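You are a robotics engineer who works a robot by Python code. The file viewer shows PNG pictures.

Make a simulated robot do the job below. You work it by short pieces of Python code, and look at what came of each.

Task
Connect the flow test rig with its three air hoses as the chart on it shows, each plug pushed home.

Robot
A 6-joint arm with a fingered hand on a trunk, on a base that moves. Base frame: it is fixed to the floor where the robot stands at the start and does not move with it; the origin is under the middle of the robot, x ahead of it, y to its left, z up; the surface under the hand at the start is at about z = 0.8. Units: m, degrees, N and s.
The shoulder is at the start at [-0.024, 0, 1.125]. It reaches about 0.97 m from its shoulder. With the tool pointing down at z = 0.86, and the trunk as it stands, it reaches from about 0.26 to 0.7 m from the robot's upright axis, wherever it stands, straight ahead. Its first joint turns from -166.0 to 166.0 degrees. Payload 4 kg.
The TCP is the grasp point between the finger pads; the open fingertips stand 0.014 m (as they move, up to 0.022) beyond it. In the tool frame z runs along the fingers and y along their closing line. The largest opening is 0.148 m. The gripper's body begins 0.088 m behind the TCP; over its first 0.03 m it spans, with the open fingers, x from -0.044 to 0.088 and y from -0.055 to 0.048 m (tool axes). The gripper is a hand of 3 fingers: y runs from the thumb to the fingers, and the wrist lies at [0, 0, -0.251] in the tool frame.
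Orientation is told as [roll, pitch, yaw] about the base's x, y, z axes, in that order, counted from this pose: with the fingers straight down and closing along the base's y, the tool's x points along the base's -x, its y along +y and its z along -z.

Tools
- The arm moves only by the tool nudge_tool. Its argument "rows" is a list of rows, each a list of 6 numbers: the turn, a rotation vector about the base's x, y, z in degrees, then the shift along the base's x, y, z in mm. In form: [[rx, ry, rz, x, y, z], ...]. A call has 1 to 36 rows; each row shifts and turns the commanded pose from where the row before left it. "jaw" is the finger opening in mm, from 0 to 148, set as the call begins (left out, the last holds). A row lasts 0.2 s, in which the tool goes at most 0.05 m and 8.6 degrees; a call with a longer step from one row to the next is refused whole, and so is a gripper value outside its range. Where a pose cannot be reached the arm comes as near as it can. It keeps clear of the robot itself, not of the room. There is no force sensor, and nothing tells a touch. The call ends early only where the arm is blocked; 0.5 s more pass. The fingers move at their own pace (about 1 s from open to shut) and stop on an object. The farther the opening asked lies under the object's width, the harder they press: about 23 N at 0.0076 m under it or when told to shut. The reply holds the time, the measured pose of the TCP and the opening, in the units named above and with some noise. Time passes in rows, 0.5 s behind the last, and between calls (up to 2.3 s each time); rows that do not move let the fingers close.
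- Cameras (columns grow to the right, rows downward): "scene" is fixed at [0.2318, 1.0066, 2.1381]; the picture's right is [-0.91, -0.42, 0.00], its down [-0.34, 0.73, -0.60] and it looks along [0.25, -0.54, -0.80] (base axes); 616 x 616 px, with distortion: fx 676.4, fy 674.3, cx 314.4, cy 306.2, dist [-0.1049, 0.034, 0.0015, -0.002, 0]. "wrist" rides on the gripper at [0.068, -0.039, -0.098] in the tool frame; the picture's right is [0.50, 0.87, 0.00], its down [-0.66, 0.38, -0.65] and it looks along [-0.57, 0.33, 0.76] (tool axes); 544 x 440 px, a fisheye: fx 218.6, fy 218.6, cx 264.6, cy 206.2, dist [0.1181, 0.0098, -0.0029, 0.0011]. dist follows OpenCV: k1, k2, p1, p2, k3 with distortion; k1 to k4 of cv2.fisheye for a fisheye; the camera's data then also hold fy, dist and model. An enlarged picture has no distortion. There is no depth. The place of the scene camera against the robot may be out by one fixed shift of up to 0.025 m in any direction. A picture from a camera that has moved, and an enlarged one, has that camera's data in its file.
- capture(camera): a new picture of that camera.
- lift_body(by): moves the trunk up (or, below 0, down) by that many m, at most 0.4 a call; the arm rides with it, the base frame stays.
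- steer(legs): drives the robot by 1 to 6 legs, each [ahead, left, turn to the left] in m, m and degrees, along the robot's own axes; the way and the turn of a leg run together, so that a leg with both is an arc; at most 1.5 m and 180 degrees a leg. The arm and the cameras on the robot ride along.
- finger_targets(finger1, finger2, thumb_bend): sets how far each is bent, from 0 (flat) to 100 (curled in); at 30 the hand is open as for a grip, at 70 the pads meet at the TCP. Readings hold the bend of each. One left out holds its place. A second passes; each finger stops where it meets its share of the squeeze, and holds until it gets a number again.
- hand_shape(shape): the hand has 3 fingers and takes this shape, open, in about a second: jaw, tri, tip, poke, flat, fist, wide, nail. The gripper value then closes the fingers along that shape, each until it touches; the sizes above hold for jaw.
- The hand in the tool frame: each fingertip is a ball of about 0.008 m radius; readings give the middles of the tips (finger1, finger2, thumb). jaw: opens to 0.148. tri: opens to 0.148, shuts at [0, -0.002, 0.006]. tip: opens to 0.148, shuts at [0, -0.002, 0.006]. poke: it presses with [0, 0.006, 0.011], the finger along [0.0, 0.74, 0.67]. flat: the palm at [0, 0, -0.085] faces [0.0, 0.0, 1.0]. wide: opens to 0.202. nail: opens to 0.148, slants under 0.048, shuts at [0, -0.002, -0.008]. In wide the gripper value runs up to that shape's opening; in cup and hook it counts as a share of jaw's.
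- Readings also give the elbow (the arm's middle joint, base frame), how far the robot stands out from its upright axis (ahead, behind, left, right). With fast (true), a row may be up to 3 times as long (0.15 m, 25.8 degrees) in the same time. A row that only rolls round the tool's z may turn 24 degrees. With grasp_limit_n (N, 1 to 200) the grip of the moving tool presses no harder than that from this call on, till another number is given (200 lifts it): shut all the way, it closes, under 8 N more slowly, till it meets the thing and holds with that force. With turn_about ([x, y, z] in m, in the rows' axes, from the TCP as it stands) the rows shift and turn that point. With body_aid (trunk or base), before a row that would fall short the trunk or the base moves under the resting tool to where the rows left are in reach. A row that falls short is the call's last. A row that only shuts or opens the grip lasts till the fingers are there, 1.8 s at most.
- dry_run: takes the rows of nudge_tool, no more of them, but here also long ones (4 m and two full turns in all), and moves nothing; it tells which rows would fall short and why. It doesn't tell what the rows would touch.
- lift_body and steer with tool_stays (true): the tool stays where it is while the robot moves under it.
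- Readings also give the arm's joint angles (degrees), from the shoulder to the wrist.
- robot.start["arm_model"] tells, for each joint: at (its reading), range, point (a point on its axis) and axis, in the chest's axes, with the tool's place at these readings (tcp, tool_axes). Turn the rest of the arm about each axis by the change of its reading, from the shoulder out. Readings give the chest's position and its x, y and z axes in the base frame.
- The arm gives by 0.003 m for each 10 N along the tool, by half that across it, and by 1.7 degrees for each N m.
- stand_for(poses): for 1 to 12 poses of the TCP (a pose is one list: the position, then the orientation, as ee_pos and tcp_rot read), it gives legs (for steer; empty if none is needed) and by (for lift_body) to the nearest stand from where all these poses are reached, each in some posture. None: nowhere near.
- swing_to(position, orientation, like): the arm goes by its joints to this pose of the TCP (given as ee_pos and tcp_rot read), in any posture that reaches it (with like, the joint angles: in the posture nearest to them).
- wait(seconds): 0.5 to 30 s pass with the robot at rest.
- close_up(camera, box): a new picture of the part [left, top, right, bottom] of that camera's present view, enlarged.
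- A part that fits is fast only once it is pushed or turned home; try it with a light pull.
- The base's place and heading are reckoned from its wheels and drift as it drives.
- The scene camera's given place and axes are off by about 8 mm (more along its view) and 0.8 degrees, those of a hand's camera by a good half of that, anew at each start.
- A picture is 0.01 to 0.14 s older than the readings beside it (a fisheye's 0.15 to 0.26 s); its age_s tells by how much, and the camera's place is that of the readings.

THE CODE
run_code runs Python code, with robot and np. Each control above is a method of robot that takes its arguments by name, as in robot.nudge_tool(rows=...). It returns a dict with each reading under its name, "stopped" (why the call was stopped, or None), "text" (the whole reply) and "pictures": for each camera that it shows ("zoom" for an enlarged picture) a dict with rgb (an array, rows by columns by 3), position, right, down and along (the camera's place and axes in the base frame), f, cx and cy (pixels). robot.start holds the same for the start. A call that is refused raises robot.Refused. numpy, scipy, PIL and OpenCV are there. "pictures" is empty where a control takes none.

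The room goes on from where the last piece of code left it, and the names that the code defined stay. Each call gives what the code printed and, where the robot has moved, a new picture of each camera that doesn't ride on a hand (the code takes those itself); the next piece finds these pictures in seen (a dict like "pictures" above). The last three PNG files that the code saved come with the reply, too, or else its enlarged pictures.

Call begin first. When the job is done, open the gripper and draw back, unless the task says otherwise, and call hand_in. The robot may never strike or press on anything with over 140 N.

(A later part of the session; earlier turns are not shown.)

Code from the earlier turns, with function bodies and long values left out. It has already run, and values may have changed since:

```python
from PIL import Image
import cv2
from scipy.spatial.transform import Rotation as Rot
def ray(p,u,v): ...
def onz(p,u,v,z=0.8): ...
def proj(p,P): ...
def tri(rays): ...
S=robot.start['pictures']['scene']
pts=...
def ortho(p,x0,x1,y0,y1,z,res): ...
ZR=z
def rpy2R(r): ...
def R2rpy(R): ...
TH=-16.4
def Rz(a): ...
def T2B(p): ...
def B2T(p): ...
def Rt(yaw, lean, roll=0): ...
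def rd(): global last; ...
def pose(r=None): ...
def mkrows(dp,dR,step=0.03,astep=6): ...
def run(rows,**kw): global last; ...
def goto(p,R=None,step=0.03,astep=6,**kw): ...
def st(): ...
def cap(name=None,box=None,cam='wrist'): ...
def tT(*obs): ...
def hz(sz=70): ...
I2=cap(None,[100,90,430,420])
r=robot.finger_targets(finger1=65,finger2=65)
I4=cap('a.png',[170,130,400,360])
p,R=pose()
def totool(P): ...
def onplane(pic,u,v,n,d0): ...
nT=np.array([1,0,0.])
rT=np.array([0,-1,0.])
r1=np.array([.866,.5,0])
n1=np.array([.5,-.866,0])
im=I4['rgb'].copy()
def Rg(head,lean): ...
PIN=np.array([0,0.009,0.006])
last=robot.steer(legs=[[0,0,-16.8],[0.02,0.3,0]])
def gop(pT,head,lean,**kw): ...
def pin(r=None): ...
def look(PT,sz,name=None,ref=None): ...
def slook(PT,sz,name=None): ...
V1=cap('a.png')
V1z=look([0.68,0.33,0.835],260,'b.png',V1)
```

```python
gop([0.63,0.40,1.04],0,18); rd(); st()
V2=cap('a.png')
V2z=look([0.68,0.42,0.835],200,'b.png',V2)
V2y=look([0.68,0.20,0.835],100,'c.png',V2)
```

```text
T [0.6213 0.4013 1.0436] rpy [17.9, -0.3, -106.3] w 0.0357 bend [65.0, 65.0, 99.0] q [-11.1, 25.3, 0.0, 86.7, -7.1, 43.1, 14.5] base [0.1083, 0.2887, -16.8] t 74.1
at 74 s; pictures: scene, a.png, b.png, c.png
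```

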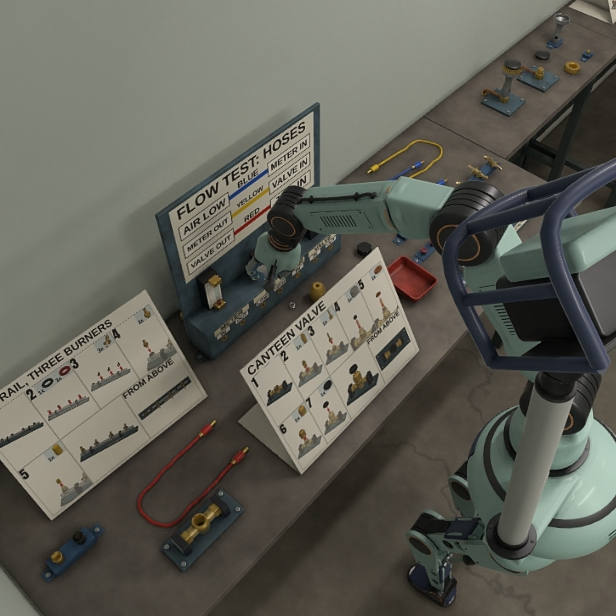

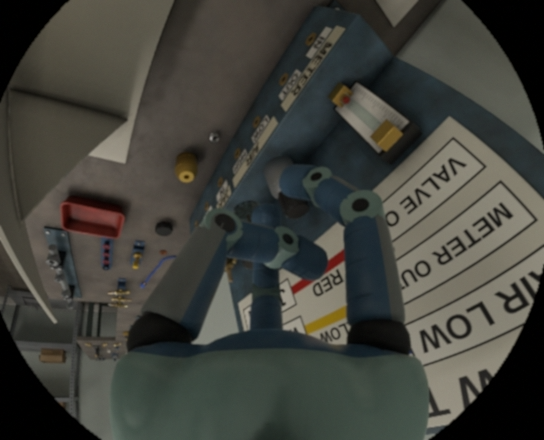

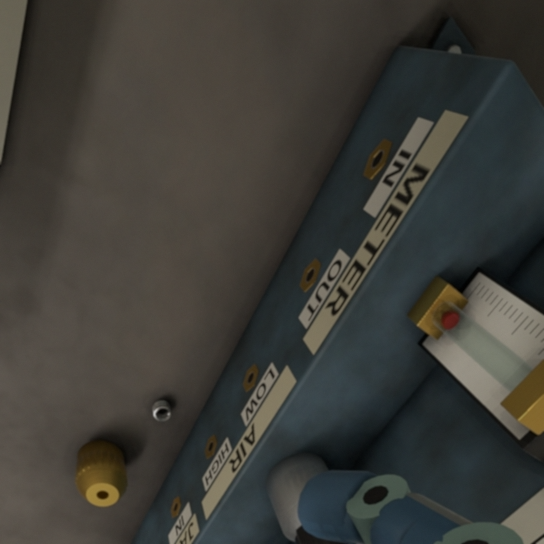

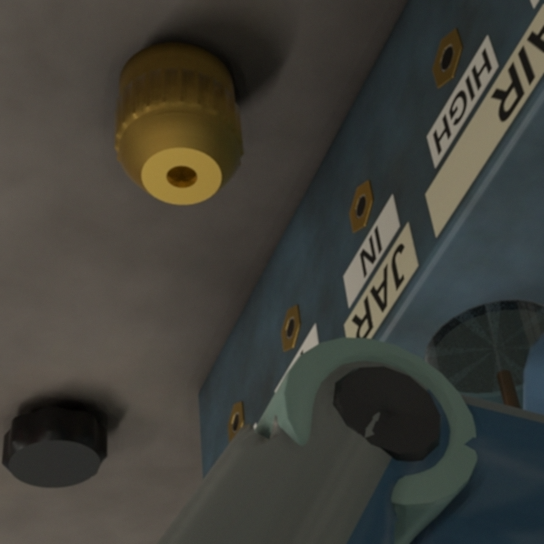

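```python
print('MI',tT((V1z,374,172),(V2z,377,159)))
print('MO',tT((V1z,339,230),(V2z,311,275)))
print('AL',tT((V1z,306,286),(V2z,251,378)))
print('ridgeR',tT((V1z,77,484),(V2,56,322)))
print('base corner',tT((V1z,139,331),(V2,126,162)))
print('brass',tT((V1z,220,352),(V2y,181,176)))
gop([0.63,0.22,1.04],0,18); rd(); st()
V3=cap('a.png')
V3z=look([0.68,0.22,0.835],200,'b.png',V3)
gop([0.56,0.52,1.17],0,18); rd(); st()
V4=cap('c.png')
```

```text
MI (array([0.6745, 0.4962, 0.8873]), [0.0022, 0.0022])
MO (array([0.6686, 0.4442, 0.8959]), [0.001, 0.001])
AL (array([0.6885, 0.3719, 0.8531]), [0.0015, 0.0015])
ridgeR (array([0.4898, 0.1988, 1.0553]), [0.0004, 0.0004])
base corner (array([0.5315, 0.2072, 0.7972]), [0.0001, 0.0001])
brass (array([0.6297, 0.2404, 0.8428]), [0.0001, 0.0001])
goto err [ 0.0002 -0.0029  0.0024] time: 75.9
ee_pos: [0.6567, 0.0332, 1.0453]
tcp_rot: [18.0, 0.0, -106.3]
gripper_width: 0.0357
shape: fingers
bend: [65.0, 65.0, 100.0]
fingertips: [[0.0154, 0.0081, 0.0058], [-0.0149, 0.0091, 0.006], [0.0003, 0.0278, -0.0379]]
joint angles: [9.2, 25.0, 0.0, 87.2, 6.3, 42.8, -13.6]
elbow: [0.2971, 0.1974, 1.4233]
joints allow a turn about the tool's z of: [180.0, -160.0]
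trunk travel left (down, u
T [0.6214 0.2171 1.0443] rpy [18.0, -0.1, -106.3] w 0.0354 bend [65.0, 65.0, 100.0] q [9.1, 24.9, 0.0, 87.3, 6.1, 42.7, -13.3] base [0.1082, 0.2887, -16.8] t 76.4
goto err [-0.0048 -0.0003 -0.0015] time: 79.2
ee_pos: [0.6692, 0.3434, 1.1714]
tcp_rot: [17.8, 0.2, -106.5]
gripper_width: 0.0354
shape: fingers
bend: [65.0, 65.0, 100.0]
fingertips: [[0.0154, 0.0081, 0.0058], [-0.0149, 0.0091, 0.006], [0.0003, 0.0278, -0.0379]]
joint angles: [-27.0, 14.4, 0.0, 83.3, -12.7, 59.8, 30.7]
elbow: [0.2587, 0.3016, 1.4593]
joints allow a turn about the tool's z of: [140.0, -200.0]
trunk travel left (down
T [0.5451 0.5182 1.1713] rpy [17.7, 0.3, -106.3] w 0.0358 bend [65.0, 65.0, 99.0] q [-26.9, 14.4, 0.0, 83.4, -12.5, 59.8, 30.5] base [0.1082, 0.2887, -16.8] t 79.7
at 80 s; pictures: scene, a.png, b.png, c.png
```

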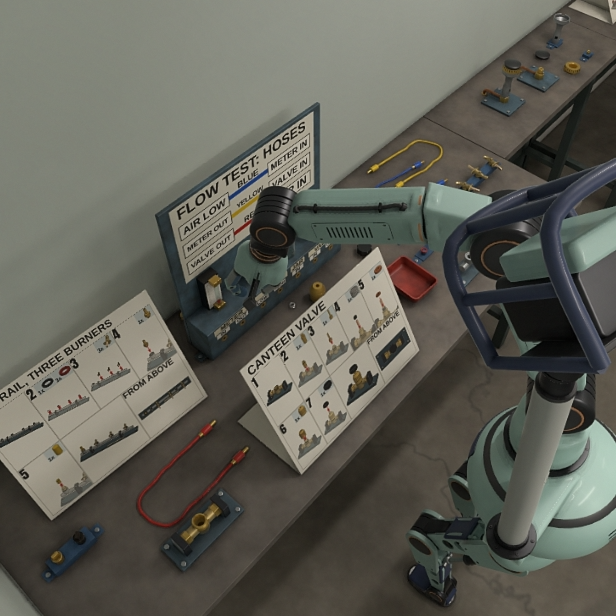

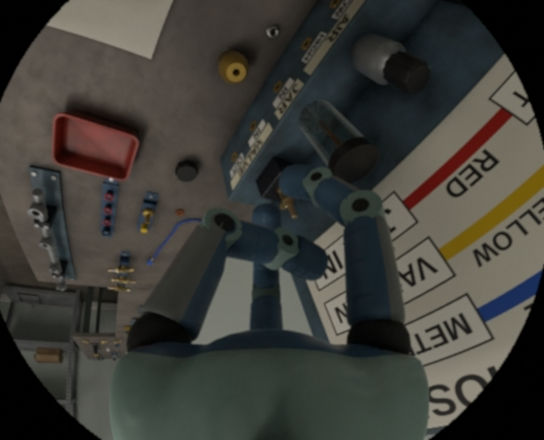

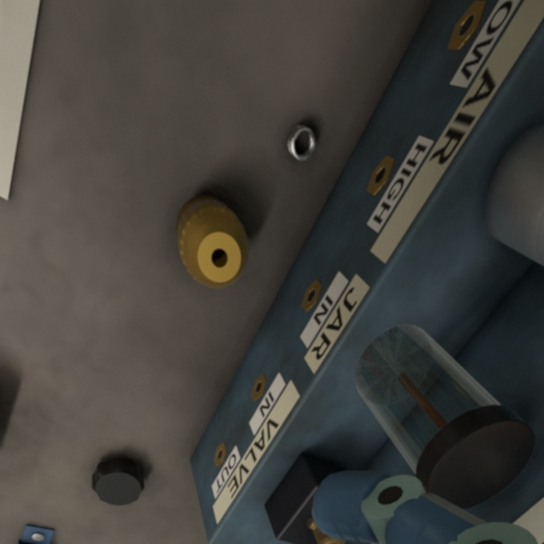

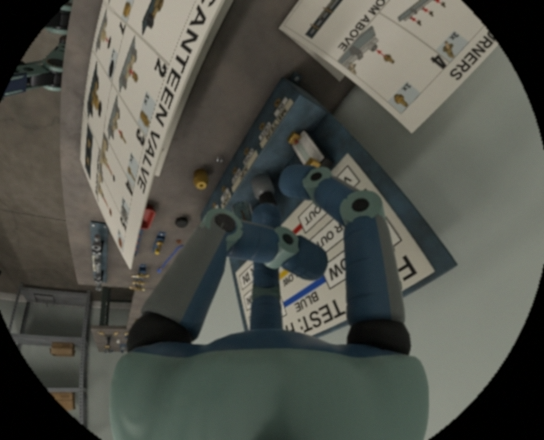

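```python
print('AL',tT((V3z,467,25),(V2z,251,378),(V1z,306,286)))
print('AH',tT((V3z,381,175),(V2y,447,56)))
print('JI',tT((V3z,311,295),(V2y,361,206)))
print('VI',tT((V3z,260,387),(V2y,291,327)))
print('VO',tT((V3z,221,454),(V2y,236,421)))
print('brass',tT((V3z,219,258),(V2y,181,176),(V1z,220,352)))
print('rig bot R',tT((V3z,191,460),(V2y,199,392)))
print('base corner',tT((V3z,8,199),(V1z,139,331),(V2,126,162)))
print('ridgeR',tT((V1z,77,484),(V2,56,322),(V4,130,269)))
print('cap',tT((V3z,118,488),(V2y,53,464)))
print('easel2 top R',tT((V4,411,131),(V1,471,68)))
V4z=look([0.68,0.42,0.835],130,'a.png',V4)
```

```text
AL (array([0.6921, 0.3698, 0.8461]), [0.0001, 0.0016, 0.0015])
AH (array([0.6908, 0.3098, 0.8432]), [0.0013, 0.0013])
JI (array([0.6896, 0.244 , 0.8419]), [0.0009, 0.0009])
VI (array([0.6892, 0.1786, 0.8403]), [0.0015, 0.0015])
VO (array([0.6885, 0.1171, 0.8381]), [0.0015, 0.0015])
brass (array([0.6324, 0.2353, 0.8358]), [0.001, 0.001, 0.0011])
rig bot R (array([0.6899, 0.0714, 0.7863]), [0.0018, 0.0018])
base corner (array([0.5315, 0.1999, 0.7872]), [0.0011, 0.0018, 0.0008])
ridgeR (array([0.4888, 0.1969, 1.0548]), [0.0012, 0.0009, 0.0016])
cap (array([0.635 , 0.0373, 0.8083]), [0.0008, 0.0008])
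easel2 top R (array([0.7867, 0.6056, 1.0612]), [0.0041, 0.0041])
at 80 s; pictures: a.png
```

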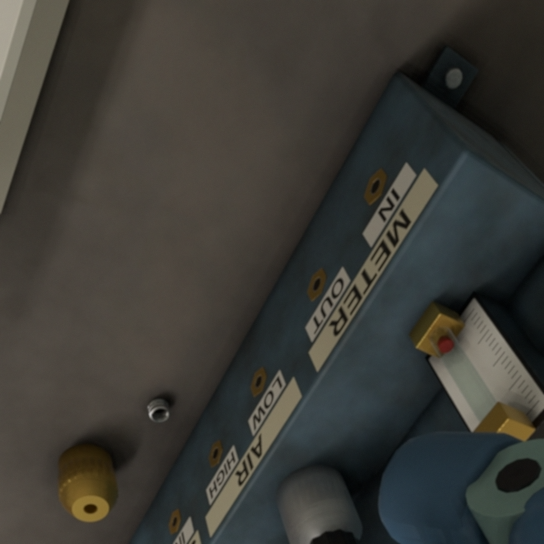

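```python
SOCK={'MI':[0.6935,0.502,0.843],'MO':[0.693,0.441,0.843],'AL':[0.692,0.370,0.843],'AH':[0.691,0.310,0.843],'JI':[0.690,0.244,0.842],'VI':[0.689,0.179,0.841],'VO':[0.6885,0.117,0.84]}
def faceimg(pic,c,half=0.02,res=0.0002):
    a=np.arange(-half,half+1e-9,res)
    Vv,Zz=np.meshgrid(c[1]-a,c[2]-a)
    P=np.stack([np.full(Vv.size,c[0]),Vv.ravel(),Zz.ravel()],1)@Rz(TH).T
    uv=proj(pic,P).reshape(*Vv.shape,2).astype(np.float32)
    return cv2.remap(pic['rgb'],uv[...,0],uv[...,1],cv2.INTER_LINEAR),uv
from scipy import ndimage as ndi
def findsock(pic,c,half=0.02):
    im,uv=faceimg(pic,c,half)
    f=cv2.GaussianBlur(im.astype(np.float32),(0,0),1.0)
    g=(f[...,0]-f[...,2])/(f.sum(2)+10)
    m=g>0.09
    lab,n=ndi.label(m); best=None
    for i in range(1,n+1):
        mi=lab==i; fl=ndi.binary_fill_holes(mi); hole=fl&~mi
        if hole.sum()>250 and 3000<fl.sum()<12000:
            if fl[0].any() or fl[-1].any() or fl[:,0].any() or fl[:,-1].any(): continue
            cy,cx=ndi.center_of_mass(fl); hy,hx=ndi.center_of_mass(hole)
            best=(cx,cy,hx,hy,fl.sum(),hole.sum())
    if best is None: return None,im
    cx,cy,hx,hy=best[:4]
    u=[float(ndi.map_coordinates(uv[...,k],[[hy],[hx]],order=1)[0]) for k in (0,1)]
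    im=im.copy(); cv2.circle(im,(int(round(hx)),int(round(hy))),2,(255,0,0),-1)
    return dict(uv=u,info=best),im
VIEWS=[]
def sockview(names=None,maxd=0.26):
    rd(); ref=cap(); obs={}; ims=[]
    for k,c in SOCK.items():
        if names and k not in names: continue
        d=T2B(c)-ref['position']
        if np.linalg.norm(d)>maxd or d@ref['along']/np.linalg.norm(d)<0.55: continue
        z=look(c,90,None,ref); o,im=findsock(z,c); ims.append(im)
        if o: obs[k]=(z,o['uv'],o['info'])
    v=dict(ref=ref,obs=obs,read=last); return v,ims
def sheet(ims,name,cols=6):
    h,w=ims[0].shape[:2]; rows=(len(ims)+cols-1)//cols
    o=np.zeros((rows*h,cols*w,3),np.uint8)
    for i,m in enumerate(ims): o[i//cols*h:i//cols*h+h,i%cols*w:i%cols*w+w]=m
    Image.fromarray(o).save(name)
gop([0.635,0.48,1.06],0,16)
allims=[]
for pT,h,l in (([0.635,0.48,0.92],0,16),([0.635,0.38,0.90],0,16)):
    gop(pT,h,l); v,ims=sockview(); VIEWS.append(v); allims+=ims; st()
    print({k:np.round(o[2],1).tolist() for k,o in v['obs'].items()})
sheet(allims,'a.png'); Image.fromarray(v['ref']['rgb']).save('b.png')
slook([0.58,0.38,1.0],150,'c.png');
```

```text
goto err [ 0.0029 -0.0004  0.0024] time: 81.1
ee_pos: [0.7377, 0.2837, 1.0657]
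tcp_rot: [16.0, 0.1, -106.4]
gripper_width: 0.0358
shape: fingers
bend: [65.0, 65.0, 99.0]
fingertips: [[0.0154, 0.0081, 0.0058], [-0.0149, 0.0091, 0.006], [0.0003, 0.0278, -0.0379]]
joint angles: [-18.9, 29.3, 0.0, 76.0, -9.2, 52.6, 22.5]
elbow: [0.3388, 0.2877, 1.4051]
joints allow a turn about the tool's z of: [150.0, -190.0]
trunk travel left (down, 
T [0.6238 0.4794 0.9223] rpy [16.1, -0.1, -106.4] w 0.0358 bend [65.0, 65.0, 100.0] q [-18.2, 38.5, 0.0, 84.6, -12.5, 34.8, 26.5] base [0.1082, 0.2887, -16.8] t 83.0
{'MI': [129.4, 91.4, 130.8, 92.8, 6545.0, 899.0]}
T [0.6235 0.3807 0.9049] rpy [16.1, -0.1, -106.4] w 0.0356 bend [65.0, 65.0, 100.0] q [-8.4, 37.1, 0.0, 90.7, -6.6, 28.9, 13.0] base [0.1082, 0.2887, -16.8] t 84.7
{'MI': [126.6, 82.7, 127.0, 84.0, 6354.0, 685.0], 'MO': [120.7, 91.5, 121.0, 91.9, 6339.0, 1142.0]}
at 85 s; pictures: scene, a.png, b.png, c.png
```

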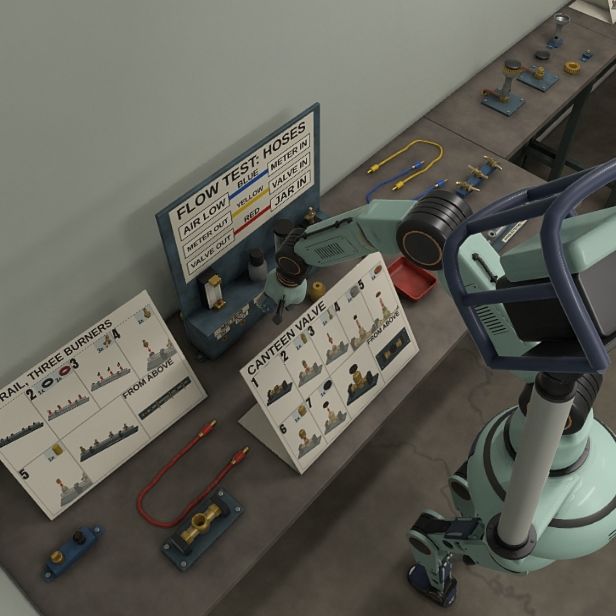

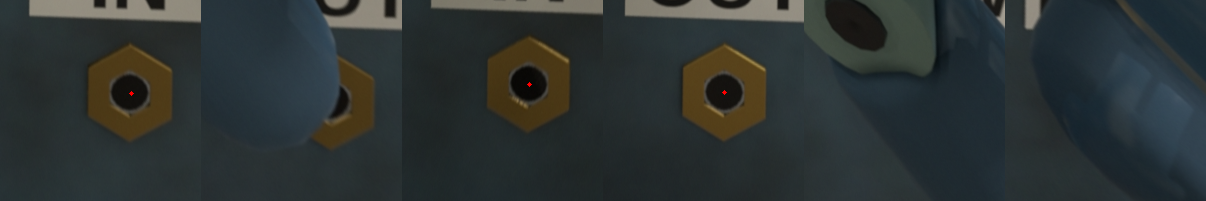

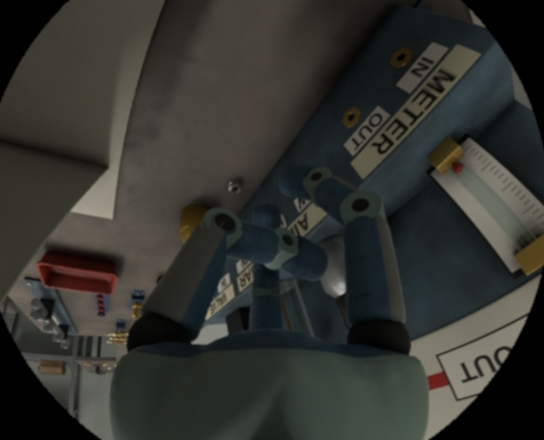

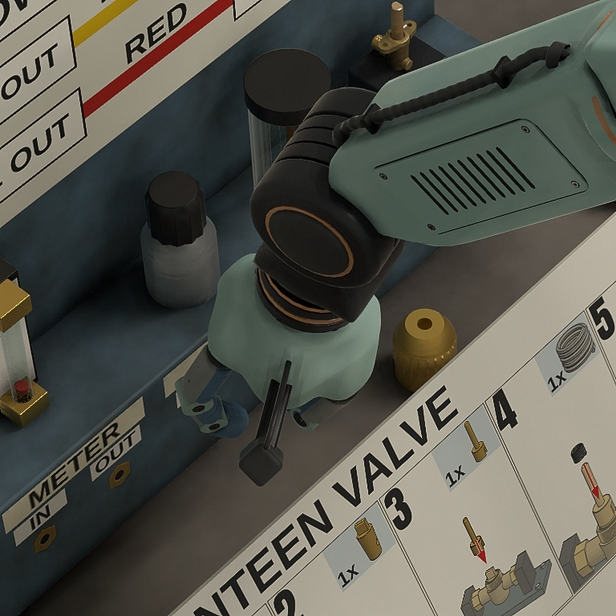

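```python
def findsock(pic,c,half=0.02):
    im,uv=faceimg(pic,c,half)
    f=cv2.GaussianBlur(im.astype(np.float32),(0,0),1.0)
    g=(f[...,0]-f[...,2])/(f.sum(2)+10)
    m=g>0.10
    lab,n=ndi.label(m); best=None
    for i in range(1,n+1):
        mi=lab==i
        if mi.sum()<2500: continue
        pts=np.argwhere(mi)[:,::-1].astype(np.int32); fl=np.zeros(m.shape,np.uint8); cv2.fillConvexPoly(fl,cv2.convexHull(pts),1); fl=fl>0
        hole=ndi.binary_fill_holes(mi)&~mi
        if hole.sum()>200 and 5000<fl.sum()<8500:
            if fl[0].any() or fl[-1].any() or fl[:,0].any() or fl[:,-1].any(): continue
            cy,cx=ndi.center_of_mass(fl); hy,hx=ndi.center_of_mass(hole)
            if np.hypot(cx-hx,cy-hy)<3.5: best=(cx,cy,hx,hy,fl.sum(),hole.sum())
    if best is None: return None,im
    cx,cy,hx,hy=best[:4]
    u=[float(ndi.map_coordinates(uv[...,k],[[cy],[cx]],order=1)[0]) for k in (0,1)]
    im=im.copy(); cv2.circle(im,(int(round(cx)),int(round(cy))),2,(255,0,0),-1)
    return dict(uv=u,info=best),im
for v in VIEWS:
    for k,(z,_,_) in list(v['obs'].items()):
        o,_=findsock(z,SOCK[k]); v['obs'][k]=(z,o['uv'],o['info'])
def goto(p,R=None,step=0.03,astep=6,tol=0.001,n=2,quiet=False,**kw):
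    for it in range(n):
        p0,Rc=pose()
        dR=np.eye(3) if R is None else R@Rc.T
        if it>0 and np.linalg.norm(np.array(p)-p0)<tol and np.linalg.norm(Rot.from_matrix(dR).as_rotvec(degrees=True))<0.5: break
        ok=run(mkrows(np.array(p)-p0,dR,step,astep),**kw)
        if not ok: return False
        if 'out of reach' in last['text']: print(last['text']); return False
        rd()
        if np.linalg.norm(pose()[0]-p)>0.012: print('big err',pose()[0]-p); return False
    return True
allims=[]
for pT,h,l in (([0.635,0.40,0.90],-40,10),([0.635,0.33,0.90],-35,20),([0.635,0.29,0.90],0,20),([0.635,0.29,0.90],20,8),([0.635,0.19,0.90],0,20),([0.635,0.19,0.90],-40,5),([0.635,0.10,0.90],0,20),([0.635,0.03,0.89],0,20),([0.63,0.05,0.89],25,15),([0.62,0.09,0.90],-45,20),([0.60,0.05,0.95],0,30),([0.635,0.12,1.0],0,0)):
    if not gop(pT,h,l): break
    v,ims=sockview(); VIEWS.append(v); allims+=[cv2.resize(i,(100,100)) for i in ims]; st()
    print(list(v['obs']))
sheet(allims,'a.png',10)
```

```text
T [0.6281 0.4064 0.9056] rpy [9.9, -0.1, -146.3] w 0.0357 bend [65.0, 65.0, 100.0] q [-12.9, 43.2, 0.0, 77.1, -13.1, 46.9, 60.5] base [0.1082, 0.2887, -16.8] t 88.7
[]
T [0.6264 0.3358 0.9025] rpy [20.0, 0.1, -141.5] w 0.0356 bend [65.0, 65.0, 100.0] q [-8.8, 38.2, 0.0, 90.0, -28.1, 32.4, 65.6] base [0.1082, 0.2887, -16.8] t 91.8
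[]
T [0.6244 0.2887 0.9021] rpy [20.1, 0.1, -106.6] w 0.0359 bend [65.0, 65.0, 100.0] q [1.1, 35.5, 0.0, 95.7, 2.1, 21.0, -3.3] base [0.1082, 0.2887, -16.8] t 95.5
['AL', 'AH', 'JI']
T [0.6269 0.2869 0.9045] rpy [8.0, 0.2, -86.4] w 0.0354 bend [65.0, 65.0, 100.0] q [2.4, 41.0, 0.0, 81.2, 5.3, 43.1, -26.6] base [0.1082, 0.2887, -16.8] t 98.9
['MO', 'AL']
T [0.6259 0.1907 0.9007] rpy [19.8, -0.1, -106.6] w 0.0358 bend [65.0, 65.0, 100.0] q [11.5, 37.3, 0.0, 92.3, 13.2, 24.0, -22.7] base [0.1082, 0.2887, -16.8] t 102.1
['AH', 'JI']
T [0.6276 0.1958 0.9038] rpy [5.1, 0.1, -146.6] w 0.0358 bend [65.0, 65.0, 99.0] q [8.4, 44.3, 0.0, 74.3, -2.0, 49.5, 32.6] base [0.1082, 0.2887, -16.8] t 106.2
[]
T [0.6247 0.0985 0.9022] rpy [20.1, -0.1, -106.4] w 0.0355 bend [65.0, 65.0, 100.0] q [20.5, 40.6, 0.0, 86.1, 20.1, 28.6, -36.7] base [0.1082, 0.2887, -16.8] t 110.3
['JI', 'VI', 'VO']
T [0.6245 0.028  0.8947] rpy [19.8, 0.1, -106.4] w 0.0357 bend [65.0, 65.0, 100.0] q [26.8, 45.5, 0.0, 77.8, 22.4, 34.1, -43.5] base [0.1082, 0.2887, -16.8] t 113.3
['VO']
T [0.6212 0.0462 0.8941] rpy [15.0, -0.2, -81.5] w 0.0357 bend [65.0, 65.0, 100.0] q [26.6, 48.4, 0.0, 70.6, 20.9, 46.4, -65.0] base [0.1082, 0.2887, -16.8] t 116.6
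['VI', 'VO']
T [0.6123 0.098  0.9027] rpy [20.3, 0.1, -151.1] w 0.0356 bend [65.0, 65.0, 100.0] q [14.4, 39.6, 0.0, 87.9, -17.2, 28.6, 43.9] base [0.1082, 0.2887, -16.8] t 120.5
['VO']
T [0.5893 0.05   0.9503] rpy [29.9, 0.4, -106.5] w 0.0356 bend [65.0, 65.0, 100.0] q [28.8, 32.5, 0.0, 97.3, 47.9, 23.9, -69.2] base [0.1082, 0.2887, -16.8] t 123.5
['VO']
T [0.6259 0.1196 1.0065] rpy [-0.3, 0.1, -106.5] w 0.0353 bend [65.0, 65.0, 100.0] q [16.5, 43.7, 0.0, 57.6, 2.2, 71.5, -17.7] base [0.1082, 0.2887, -16.8] t 126.9
[]
at 127 s; pictures: scene, a.png
```

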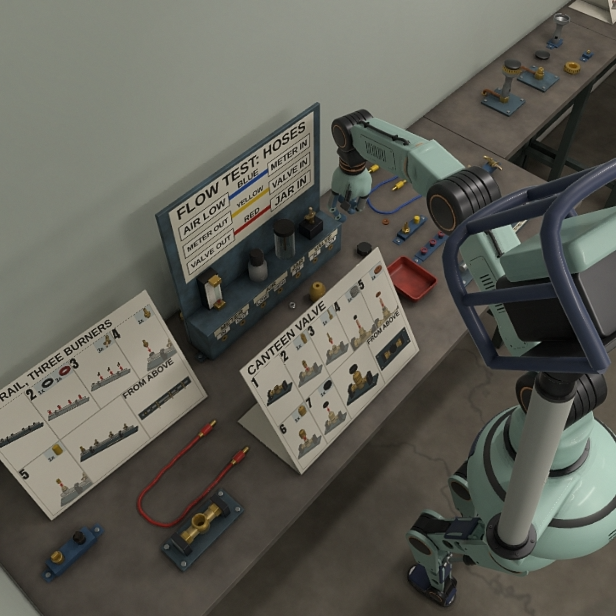

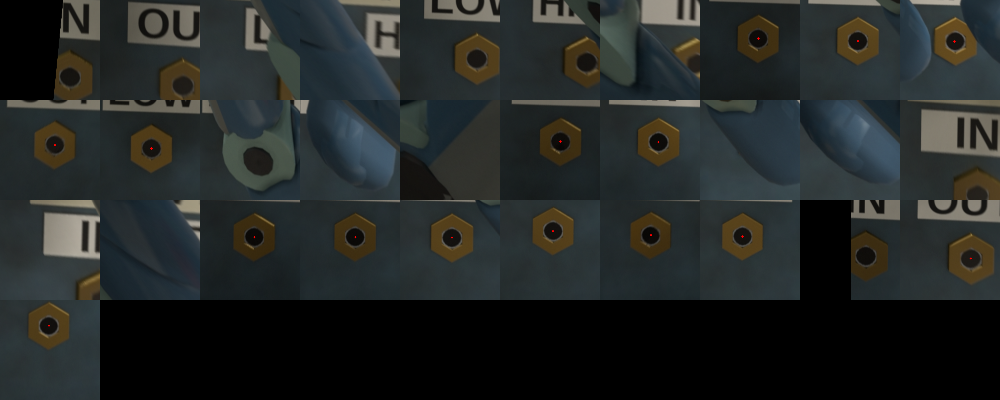

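```python
from scipy.optimize import least_squares
CAMN=np.array([0.068,-0.039,-0.098])
for v in VIEWS:
    p,R=pose(v['read']); c=v['ref']
    Rc=np.stack([c['right'],c['down'],c['along']],1)
    print(R.T@(c['position']-p), (R.T@Rc)[:,2], [np.round(z[0]['position']-c['position'],4).tolist() for z in v['obs'].values()])
def corr(pic,he,dv=None):
    Rc=np.stack([pic['right'],pic['down'],pic['along']],1)
    U,_,Vt=np.linalg.svd(Rc); Rc=U@Vt
    q=dict(pic); pos=pic['position']+Rc@he[:3]; R2=Rc@Rot.from_rotvec(he[3:6]).as_matrix()
    if dv is not None:
        pos=pos+dv[:3]; R2=Rot.from_rotvec(dv[3:6]).as_matrix()@R2
    q['position']=pos; q['right'],q['down'],q['along']=R2.T; return q
names=list(SOCK)
extra=[[(V1z,'MI',374,172),(V1z,'MO',339,230),(V1z,'AL',306,286)],
 [(V2z,'MI',377,159),(V2z,'MO',311,275),(V2z,'AL',251,378),(V2y,'AH',447,56),(V2y,'JI',361,206),(V2y,'VI',291,327),(V2y,'VO',236,421)],
 [(V3z,'AL',467,25),(V3z,'AH',381,175),(V3z,'JI',311,295),(V3z,'VI',260,387),(V3z,'VO',221,454)],
 [(V4z,'MI',376,187),(V4z,'MO',317,285),(V4z,'AL',260,382),(V4z,'AH',216,453),(V4z,'JI',175,521)]]
def BA():
    OB=[[(o[0],k,*o[1]) for k,o in v['obs'].items()] for v in VIEWS if v['obs']]+extra
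    def unpack(x):
        he=x[:6]; u0,sl,z0=x[6:9]; vs=x[9:16]
        L={k:np.array([u0+sl*(vs[i]-0.3),vs[i],z0]) for i,k in enumerate(names)}
        return he,L,x[16:].reshape(-1,6)
    def res(x):
        he,L,dv=unpack(x); r=[]
        for ob,d in zip(OB,dv):
            for pic,k,u,v in ob:
                r+=list((proj(corr(pic,he,d),T2B(L[k]))[0]-[u,v])/1.0)
        r+=list((dv/np.array([.0007]*3+[.003]*3)).ravel()); r+=list(he/np.array([.004]*3+[.008]*3))
        return np.array(r)
    x0=np.r_[np.zeros(6),0.69,0,0.843,[SOCK[k][1] for k in names],np.zeros(6*len(OB))]
    s=least_squares(res,x0,x_scale=0.001)
    he,L,dv=unpack(s.x); C=np.sqrt(np.diag(np.linalg.inv(s.jac.T@s.jac)))
    print('cost',s.cost,'n',len(s.fun)-len(x0),'he',he[:3],np.degrees(he[3:]),'sd',C[:9]); print('slope deg',np.degrees(s.x[7])); print(L); print(np.c_[dv[:,:3]*1000,np.degrees(dv[:,3:])].round(2))
    return he,L
HE,L=BA()
```

```text
[ 0.0668 -0.0386 -0.0997] [-0.5656  0.327   0.7572] [[0.0, 0.0, 0.0]]
[ 0.0673 -0.0392 -0.0986] [-0.5652  0.3256  0.758 ] [[0.0, 0.0, 0.0], [0.0, 0.0, 0.0]]
[ 0.0675 -0.0389 -0.0968] [-0.5668  0.3262  0.7565] []
[ 0.0678 -0.0382 -0.0993] [-0.5664  0.3253  0.7573] []
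[ 0.0683 -0.0382 -0.0987] [-0.5654  0.328   0.7568] [[0.0, 0.0, 0.0], [0.0, 0.0, 0.0], [0.0, 0.0, 0.0]]
[ 0.0688 -0.0405 -0.0975] [-0.566   0.3256  0.7573] [[0.0, 0.0, 0.0], [0.0, 0.0, 0.0]]
[ 0.0659 -0.0399 -0.0994] [-0.5663  0.3253  0.7573] [[0.0, 0.0, 0.0], [0.0, 0.0, 0.0]]
[ 0.0667 -0.0387 -0.0981] [-0.5657  0.3272  0.7568] []
[ 0.0683 -0.04   -0.0988] [-0.567   0.3278  0.7557] [[0.0, 0.0, 0.0], [0.0, 0.0, 0.0], [0.0, 0.0, 0.0]]
[ 0.0673 -0.0382 -0.0988] [-0.5654  0.3244  0.7583] [[0.0, 0.0, 0.0]]
[ 0.0682 -0.0389 -0.0965] [-0.5675  0.3234  0.7571] [[0.0, 0.0, 0.0], [0.0, 0.0, 0.0]]
[ 0.0697 -0.0389 -0.0954] [-0.5658  0.3279  0.7564] [[0.0, 0.0, 0.0]]
[ 0.0672 -0.038  -0.098 ] [-0.5667  0.3274  0.756 ] [[0.0, 0.0, 0.0]]
[ 0.0677 -0.0396 -0.0974] [-0.5663  0.3286  0.7558] []
cost 21.033696017472995 n 66 he [-0.0018 -0.0027 -0.008 ] [-0.4558  0.0131 -0.7635] sd [0.0015 0.0024 0.0023 0.0028 0.0024 0.0031 0.001  0.0025 0.0033]
slope deg 0.7508290164369592
{'MI': array([0.6866, 0.5008, 0.8481]), 'MO': array([0.6858, 0.441 , 0.8481]), 'AL': array([0.6849, 0.3712, 0.8481]), 'AH': array([0.6841, 0.3111, 0.8481]), 'JI': array([0.6832, 0.2462, 0.8481]), 'VI': array([0.6824, 0.1811, 0.8481]), 'VO': array([0.6816, 0.1213, 0.8481])}
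[[ 0.05  0.18 -0.07  0.04 -0.    0.03]
 [-0.07 -0.18  0.19 -0.06 -0.01  0.01]
 [-0.57  0.38 -0.18  0.    0.12 -0.01]
 [ 0.23 -0.37  0.43 -0.04 -0.11 -0.06]
 [ 0.53  0.57  0.09  0.08 -0.09  0.1 ]
 [ 1.02 -0.28 -0.79  0.04 -0.05 -0.03]
 [-0.2   0.69 -0.31  0.1   0.07  0.09]
 [-0.43 -0.37  0.66 -0.02 -0.06  0.01]
 [-0.18 -0.42  0.26 -0.09  0.01 -0.04]
 [-0.38  0.23 -0.46  0.07  0.15  0.02]
 [-0.36 -0.03 -0.29  0.01  0.21 -0.02]
 [ 0.07 -0.23  0.31 -0.17 -0.03  0.  ]
 [ 0.12 -0.29  0.2  -0.07 -0.07 -0.1 ]
 [ 0.16  0.11 -0.04  0.05 -0.06  0.08]]
at 127 s; pictures: none, as the robot has not moved
```

```python
SOCK={k:v.copy() for k,v in L.items()}
_cap=cap
def sockview(names=None,maxd=0.26):
    rd(); ref=cap(); rc=corr(ref,HE); obs={}; ims=[]
    for k,c in SOCK.items():
        if names and k not in names: continue
        d=T2B(c)-rc['position']
        if np.linalg.norm(d)>maxd or d@rc['along']/np.linalg.norm(d)<0.5: continue
        z=look(c,90,None,rc); o,im=findsock(corr(z,HE),c); ims.append(im)
        if o: obs[k]=(z,o['uv'],o['info'])
    v=dict(ref=ref,obs=obs,read=last); return v,ims
allims=[]
for pT,h,l in (([0.61,0.06,0.90],-45,15),([0.61,0.04,0.87],35,20),([0.58,0.03,0.88],0,42),([0.61,0.06,0.88],0,0),([0.61,0.16,0.90],-50,10),([0.615,0.30,0.90],-45,10),([0.615,0.42,0.88],-50,10),([0.63,0.44,0.86],0,18),([0.63,0.40,0.86],25,12),([0.61,0.47,0.86],0,0),([0.62,0.36,0.88],0,10)):
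    if not gop(pT,h,l): break
    v,ims=sockview(); VIEWS.append(v); allims+=[cv2.resize(i,(100,100)) for i in ims]; 
    print(list(v['obs']))
sheet(allims,'a.png',10); st()
HE,L=BA()
```

```text
['VO']
['VO']
['VI', 'VO']
['VI', 'VO']
['JI']
['AL']
['MI', 'MO']
['MI']
['MI']
['MO', 'AL']
['MI', 'MO', 'AH']
T [0.6083 0.3602 0.8861] rpy [9.9, 0.1, -106.6] w 0.0356 bend [65.0, 65.0, 100.0] q [-6.2, 39.5, 0.0, 88.7, -2.9, 34.6, 8.0] base [0.1082, 0.2887, -16.8] t 168.3
cost 26.770304116619357 n 100 he [-0.0009 -0.0019 -0.0103] [-0.4379  0.0157 -0.7637] sd [0.0007 0.0013 0.0011 0.0023 0.0022 0.0023 0.0005 0.0016 0.0016]
slope deg 0.7735170241331034
{'MI': array([0.6861, 0.5019, 0.8504]), 'MO': array([0.6853, 0.442 , 0.8504]), 'AL': array([0.6844, 0.3722, 0.8504]), 'AH': array([0.6836, 0.3122, 0.8504]), 'JI': array([0.6827, 0.2473, 0.8504]), 'VI': array([0.6818, 0.1822, 0.8504]), 'VO': array([0.681 , 0.1223, 0.8504])}
[[ 0.    0.13 -0.07  0.03  0.01  0.02]
 [-0.2  -0.24  0.25 -0.07  0.   -0.  ]
 [-0.6   0.3  -0.14 -0.01  0.12 -0.03]
 [ 0.22 -0.4   0.41 -0.04 -0.1  -0.06]
 [ 0.48  0.48  0.11  0.06 -0.08  0.08]
 [ 0.9  -0.36 -0.72  0.03 -0.05 -0.06]
 [-0.24  0.58 -0.34  0.08  0.08  0.08]
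 [-0.36 -0.38  0.71 -0.02 -0.08 -0.  ]
 [-0.82 -0.5   0.1  -0.08  0.11 -0.11]
 [-0.32  0.1  -0.36  0.04  0.12  0.  ]
 [ 0.39  0.03  0.14 -0.   -0.07  0.03]
 [ 0.05  0.1   0.11  0.01 -0.03  0.02]
 [ 0.    0.44 -0.27  0.04  0.06  0.1 ]
 [ 0.16 -0.04  0.08 -0.   -0.03 -0.01]
 [ 0.12  0.2  -0.    0.03 -0.02  0.02]
 [ 0.43 -0.26  0.24 -0.05 -0.08  0.01]
 [ 0.06  0.41 -0.47  0.08  0.02  0.09]
 [ 0.14 -0.45  0.43 -0.07 -0.07 -0.05]
 [-0.12  0.6  -0.08  0.07  0.03  0.11]
 [-0.21  0.2  -0.48  0.1   0.07 -0.  ]
 [ 0.05 -0.41  0.04 -0.05 -0.02 -0.07]
 [-0.37 -0.06 -0.28 -0.    0.22 -0.03]
 [ 0.03 -0.25  0.37 -0.19 -0.03 -0.02]
 [ 0.07 -0.34  0.22 -0.09 -0.06 -0.12]
 [ 0.15  0.1  -0.01  0.03 -0.06  0.06]]
at 168 s; pictures: scene, a.png
```

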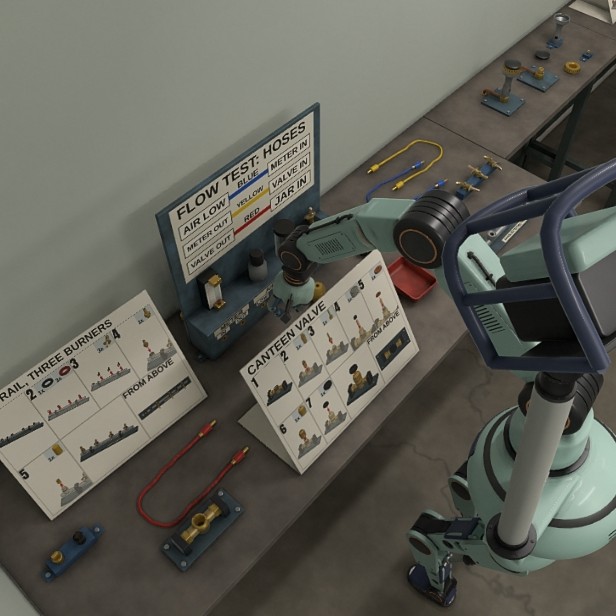

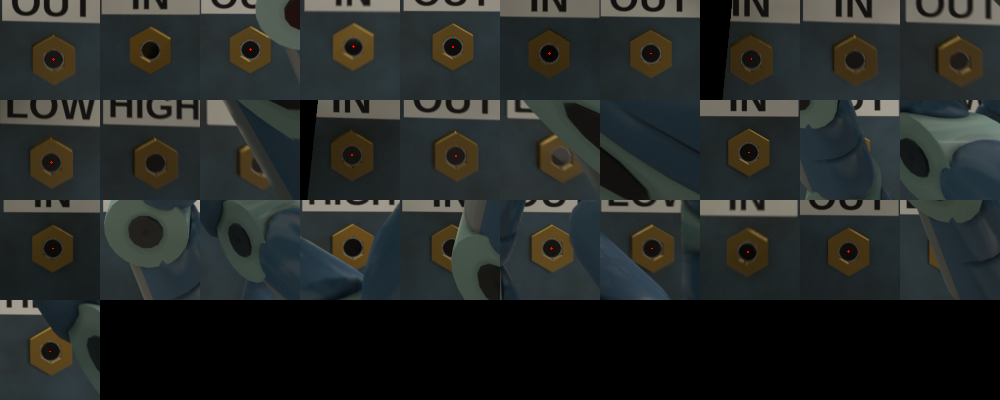

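```python
LB={k:T2B(v) for k,v in L.items()}
TH=-16.4-0.7735; OFF=np.zeros(3)
def T2B(p): return Rz(TH)@np.array(p,float)+OFF
def B2T(p): return Rz(-TH)@(np.array(p,float)-OFF)
SOCK={k:B2T(v) for k,v in LB.items()}; print(SOCK)
def faceimg(pic,c,half=0.02,res=0.0002):
    a=np.arange(-half,half+1e-9,res)
    Vv,Zz=np.meshgrid(c[1]-a,c[2]-a)
    P=np.stack([np.full(Vv.size,c[0]),Vv.ravel(),Zz.ravel()],1)@Rz(TH).T+OFF
    uv=proj(pic,P).reshape(*Vv.shape,2).astype(np.float32)
    return cv2.remap(pic['rgb'],uv[...,0],uv[...,1],cv2.INTER_LINEAR),uv
def tC(*obs): return tT(*[(corr(p,HE),u,v) for p,u,v in obs])
LM=[]
for nm,obs,sp in (('brass',((V3z,219,258),(V2y,181,176),(V1z,220,352),(V4z,90,508)),(ZR,462,274)),
  ('rigbotR',((V3z,191,460),(V2y,199,392)),(ZR,545,148)),
  ('basecorner',((V3z,8,199),(V1z,139,331),(V2,126,162)),None),
  ('ridgeR',((V1z,77,484),(V2,56,322),(V4,130,269)),(S,378,246)),
  ('cap',((V3z,118,488),(V2y,53,464)),None),
  ('spring',((V3z,302,143),(V2z,162,411),(V4z,158,410)),(ZR,371,342)),
  ('rigbotL',((V2z,398,46),(V4z,397,72),(V1z,386,118)),(ZR,84,543)),
  ('rigtopL',((V2z,512,61),(V4z,464,151),(V1z,431,132)),(ZR,75,458)),
  ('easel2FR',((V1z,493,130),(V2,395,27)),None),
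  ('easel2top',((V4,411,131),(V1,471,68)),(S,147,290)),
  ('jartop',((V3z,474,474),(V3,352,163)),None)):
    try: P,e=tC(*obs)
    except Exception as ex: print(ex); continue
    print(nm,P,e)
    if sp and nm!='easel2top': LM.append((P,sp))
for k,uv in zip(names,((126,464),(193,407),(266,344),(327,291),(392,236),(453,183),(508,135))): LM.append((SOCK[k],(ZR,*uv)))
def res(x):
    r=[]
    for P,(pic,u,v) in LM: r+=list((proj(corr(pic,x),T2B(P))[0]-[u,v])/pic['f']*1.5/0.001)
    return np.r_[r,x/np.array([.02]*3+[.012]*3)]
s=least_squares(res,np.zeros(6),x_scale=0.001,loss='soft_l1'); SE=s.x; print(SE,s.fun.round(1))
SC=corr(S,SE)
for k,(u,v) in pts.items(): print(k,B2T(onz(SC,u,v,0.803)))
print('ridgeL',B2T(onz(SC,246,387,1.06)),'ridgeR',B2T(onz(SC,378,246,1.06)))
```

```text
{'MI': array([0.6793, 0.5111, 0.8504]), 'MO': array([0.6793, 0.4512, 0.8504]), 'AL': array([0.6793, 0.3815, 0.8504]), 'AH': array([0.6793, 0.3214, 0.8504]), 'JI': array([0.6793, 0.2565, 0.8504]), 'VI': array([0.6793, 0.1914, 0.8504]), 'VO': array([0.6793, 0.1315, 0.8504])}
brass [0.6211 0.2478 0.8464] [0.0003, 0.0008, 0.0008, 0.0014]
rigbotR [0.6818 0.0857 0.7972] [0.0008, 0.0008]
basecorner [0.522  0.2095 0.7972] [0.0011, 0.0012, 0.0001]
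ridgeR [0.4807 0.2072 1.0636] [0.0015, 0.0007, 0.002]
cap [0.6278 0.0523 0.8208] [0.0001, 0.0001]
spring [0.6481 0.3124 0.8072] [0.0003, 0.0011, 0.0013]
rigbotL [0.6784 0.5553 0.811 ] [0.002, 0.0025, 0.0044]
rigtopL [0.677  0.5545 0.9098] [0.0003, 0.0014, 0.0016]
easel2FR [0.8161 0.6228 0.7968] [0.0011, 0.0011]
easel2top [0.7709 0.6221 1.0635] [0.0033, 0.0033]
jartop [0.5419 0.2989 1.1299] [0.0, 0.0]
[-0.0018 -0.0147 -0.0145  0.0018 -0.0011  0.0108] [ 0.   0.9 -0.2 -1.   0.4 -0.1  0.4  2.   1.2 -1.3 -4.1 -1.1  0.6  0.2 -0.4  0.5 -0.   0.1  0.   0.2 -0.6  0.1 -0.1 -0.2  0.1 -0.1 -0.1 -0.7 -0.7  0.2 -0.1
  0.9]
rig FL bottom [0.6892 0.5603 0.803 ]
rig FR bottom [0.6825 0.0876 0.803 ]
easel FL [0.333  0.6286 0.803 ]
easel FR [0.3351 0.2012 0.803 ]
easel BL [0.5191 0.635  0.803 ]
table front1 [ 0.2795 -0.5172  0.803 ]
table front2 [0.2737 0.9516 0.803 ]
wall1 [ 0.8489 -0.5242  0.803 ]
red plug1 [0.5604 0.6847 0.803 ]
red plug2 [0.4579 0.6836 0.803 ]
red bend [0.4968 0.909  0.803 ]
y1 [ 0.8148 -0.2264  0.803 ]
y2 [ 0.7144 -0.2167  0.803 ]
b1 [ 0.7239 -0.3189  0.803 ]
b2 [ 0.6315 -0.296   0.803 ]
bbend [ 0.7262 -0.0961  0.803 ]
ybend [ 0.7451 -0.443   0.803 ]
tray [0.4775 0.0414 0.803 ]
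easel2 FR [0.6195 0.6322 0.803 ]
easel2 FL [0.65   1.0458 0.803 ]
brass [0.628  0.2388 0.803 ]
cap [0.6319 0.048  0.803 ]
nut [0.6518 0.3104 0.803 ]
ridgeL [0.4491 0.6444 1.06  ] ridgeR [0.4828 0.2048 1.06  ]
at 168 s; pictures: none, as the robot has not moved
```

```python
def relocal(views,rot=True):
    global TH,OFF
    TH0,OFF0=TH,OFF.copy(); piv=np.array([0.68,0.3,0.85]); pB=T2B(piv)
    def tb(x,p): return Rz(TH0+x[3]*57.3)@(np.array(p)-piv)+pB+x[:3]
    def res(x):
        r=[]; dv=x[4:].reshape(-1,6)
        for v,d in zip(views,dv):
            for k,o in v['obs'].items(): r+=list(proj(corr(o[0],HE,d),tb(x,SOCK[k]))[0]-o[1])
        return np.r_[r,(dv/np.array([.0007]*3+[.002]*3)).ravel(),x[:4]/np.array([.02,.02,.0015,.01])]
    s=least_squares(res,np.zeros(4+6*len(views)),x_scale=0.001); x=s.x
    C=np.sqrt(np.diag(np.linalg.inv(s.jac.T@s.jac)))
    TH=TH0+x[3]*57.3; OFF=pB+x[:3]-Rz(TH)@piv
    print('reloc d',x[:3],'dth',x[3]*57.3,'sd',C[:3],C[3]*57.3,'cost',s.cost,'TH',TH,'OFF',OFF)
def baseT():
    b=last['robot x, y, heading']; return B2T([b[0],b[1],0])[:2],b[2]-TH
gop([0.63,0.36,1.0],0,15); gop([0.60,0.25,1.17],0,15)
last=robot.steer(legs=[[0.01,0.2,0]]); st(); print(baseT())
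gop([0.63,0.42,1.08],0,15)
vs=[];allims=[]
for pT,h,l in (([0.63,0.40,0.91],0,15),([0.63,0.29,0.91],0,15)):
    if not gop(pT,h,l): break
    v,ims=sockview(); vs.append(v); allims+=ims; print(list(v['obs']))
sheet(allims,'a.png'); st()
```

```text
T [0.5984 0.4548 1.1712] rpy [14.8, 0.4, -107.4] w 0.0356 bend [65.0, 65.0, 100.0] q [6.8, 16.8, 0.0, 77.9, 3.1, 63.1, -7.3] base [0.1776, 0.4805, -17.1] t 177.2
(array([0.0278, 0.5115]), 0.07349999999999568)
['MI', 'MO']
['AL', 'AH']
T [0.6202 0.2902 0.9152] rpy [15.2, -0.1, -107.3] w 0.0356 bend [65.0, 65.0, 100.0] q [22.2, 40.9, 0.0, 81.8, 13.7, 36.7, -31.4] base [0.1778, 0.4808, -17.1] t 187.1
at 187 s; pictures: scene, a.png
```

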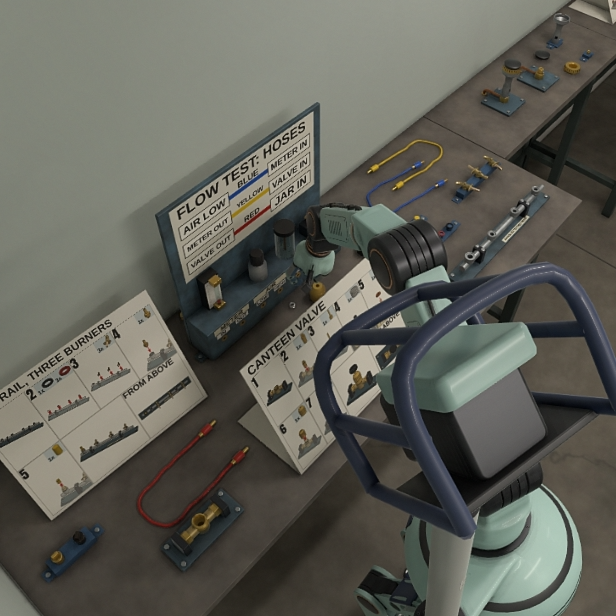

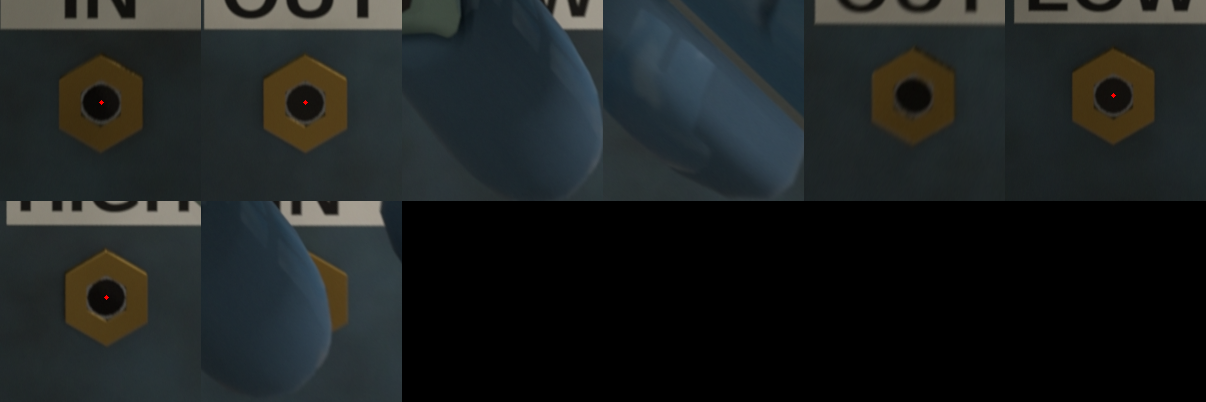

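```python
relocal(vs)
TH_S=-17.1735
def cs(pic):
    q=corr(pic,SE); M=Rz(TH-TH_S)
    q['position']=M@q['position']+OFF
    for k in ('right','down','along'): q[k]=M@q[k]
    return q
def cw(pic): return corr(pic,HE)
def look(PT,sz,name=None,ref=None):
    ref=ref or cw(cap())
    uv=proj(ref,T2B(PT))[0]
    x=np.clip(uv[0]-sz/2,0,544-sz); y=np.clip(uv[1]-sz/2,0,440-sz)
    return cap(name,[x,y,x+sz,y+sz])
def slook(PT,sz,name=None):
    uv=proj(cs(S),T2B(PT))[0]
    x=np.clip(uv[0]-sz/2,0,616-sz); y=np.clip(uv[1]-sz/2,0,616-sz)
    return cap(name,[x,y,x+sz,y+sz],'scene')
gop([0.62,0.32,1.0],0,15); gop([0.58,0.45,1.15],0,15)
print(robot.finger_targets(finger1=57,finger2=57)['fingertips'])
gop([0.55,0.72,1.13],-90,20); st()
gop([0.555,0.70,0.90],-90,20); st()
P1=look([0.56,0.695,0.807],100,'a.png'); cap('b.png'); PS=slook([0.56,0.70,0.85],100,'c.png')
```

```text
reloc d [-0.0003 -0.001   0.0004] dth 0.07769065992320157 sd [0.0007 0.0006 0.0006] 0.2056175247161814 cost 2.280596062999341 TH -17.095809340076794 OFF [-0.0002 -0.002   0.0004]
[[0.0285, 0.0166, 0.0059], [-0.0289, 0.017, 0.0061], [0.0003, 0.0278, -0.0379]]
T [0.548  0.7319 1.1329] rpy [19.9, 0.1, 163.1] w 0.0389 bend [56.0, 56.0, 100.0] q [-30.8, 34.7, 0.0, 57.1, -20.8, 92.0, 122.1] base [0.1778, 0.4808, -17.1] t 199.5
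T [0.5555 0.7113 0.903 ] rpy [19.9, 0.0, 163.3] w 0.0389 bend [56.0, 56.0, 100.0] q [-27.4, 46.5, 0.0, 74.3, -23.6, 64.0, 129.8] base [0.1778, 0.4808, -17.1] t 203.0
at 203 s; pictures: scene, a.png, b.png, c.png
```

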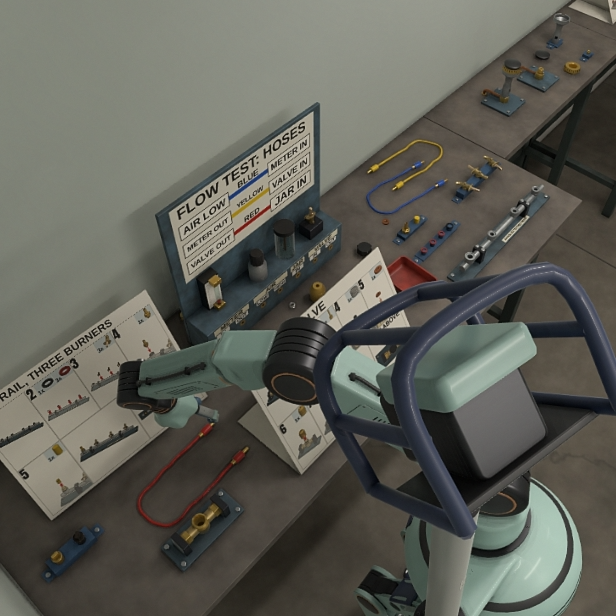

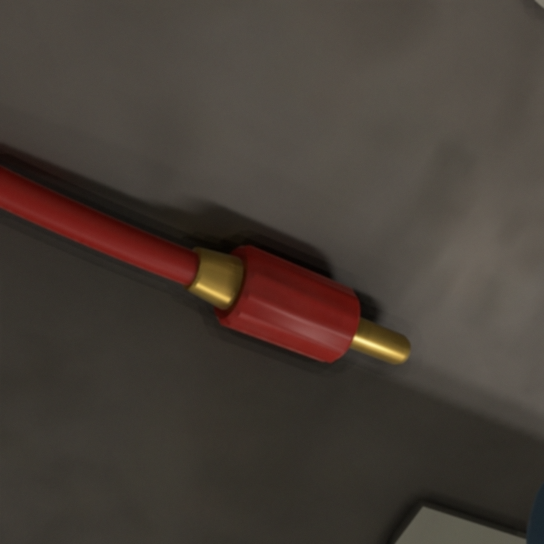

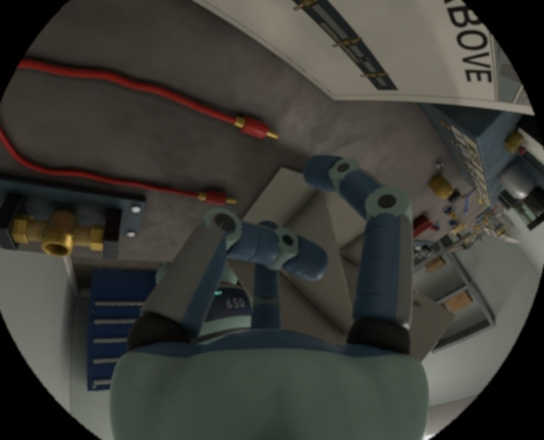

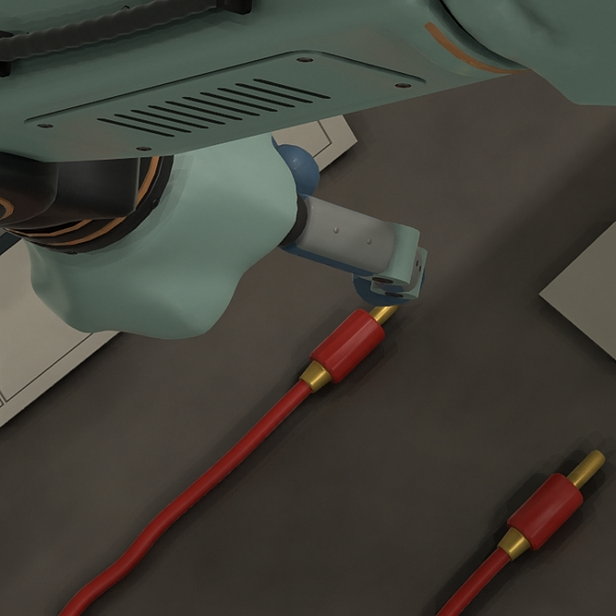

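```python
gop([0.50,0.62+0.05,0.88],-90,20); P2=look([0.56,0.695,0.807],100)
gop([0.555,0.73,0.85],-90,20); P3=look([0.56,0.695,0.807],100); st()
Image.fromarray(np.hstack([P2['rgb'],P3['rgb']])).save('a.png')
print(tT((cw(P1),405,352),(cs(PS),394,310)), B2T(onz(cw(P1),405,352,0.8075)), B2T(onz(cw(P1),195,268,0.8075)))
```

```text
T [0.555  0.7388 0.8542] rpy [20.0, 0.2, 162.8] w 0.0388 bend [56.0, 56.0, 100.0] q [-29.5, 53.1, 0.0, 69.9, -24.0, 62.7, 133.1] base [0.1778, 0.4808, -17.1] t 208.2
(array([0.5584, 0.6672, 0.8071]), [0.0032, 0.0032]) [0.5592 0.6637 0.8071] [0.5583 0.7122 0.8071]
at 208 s; pictures: scene, a.png
```

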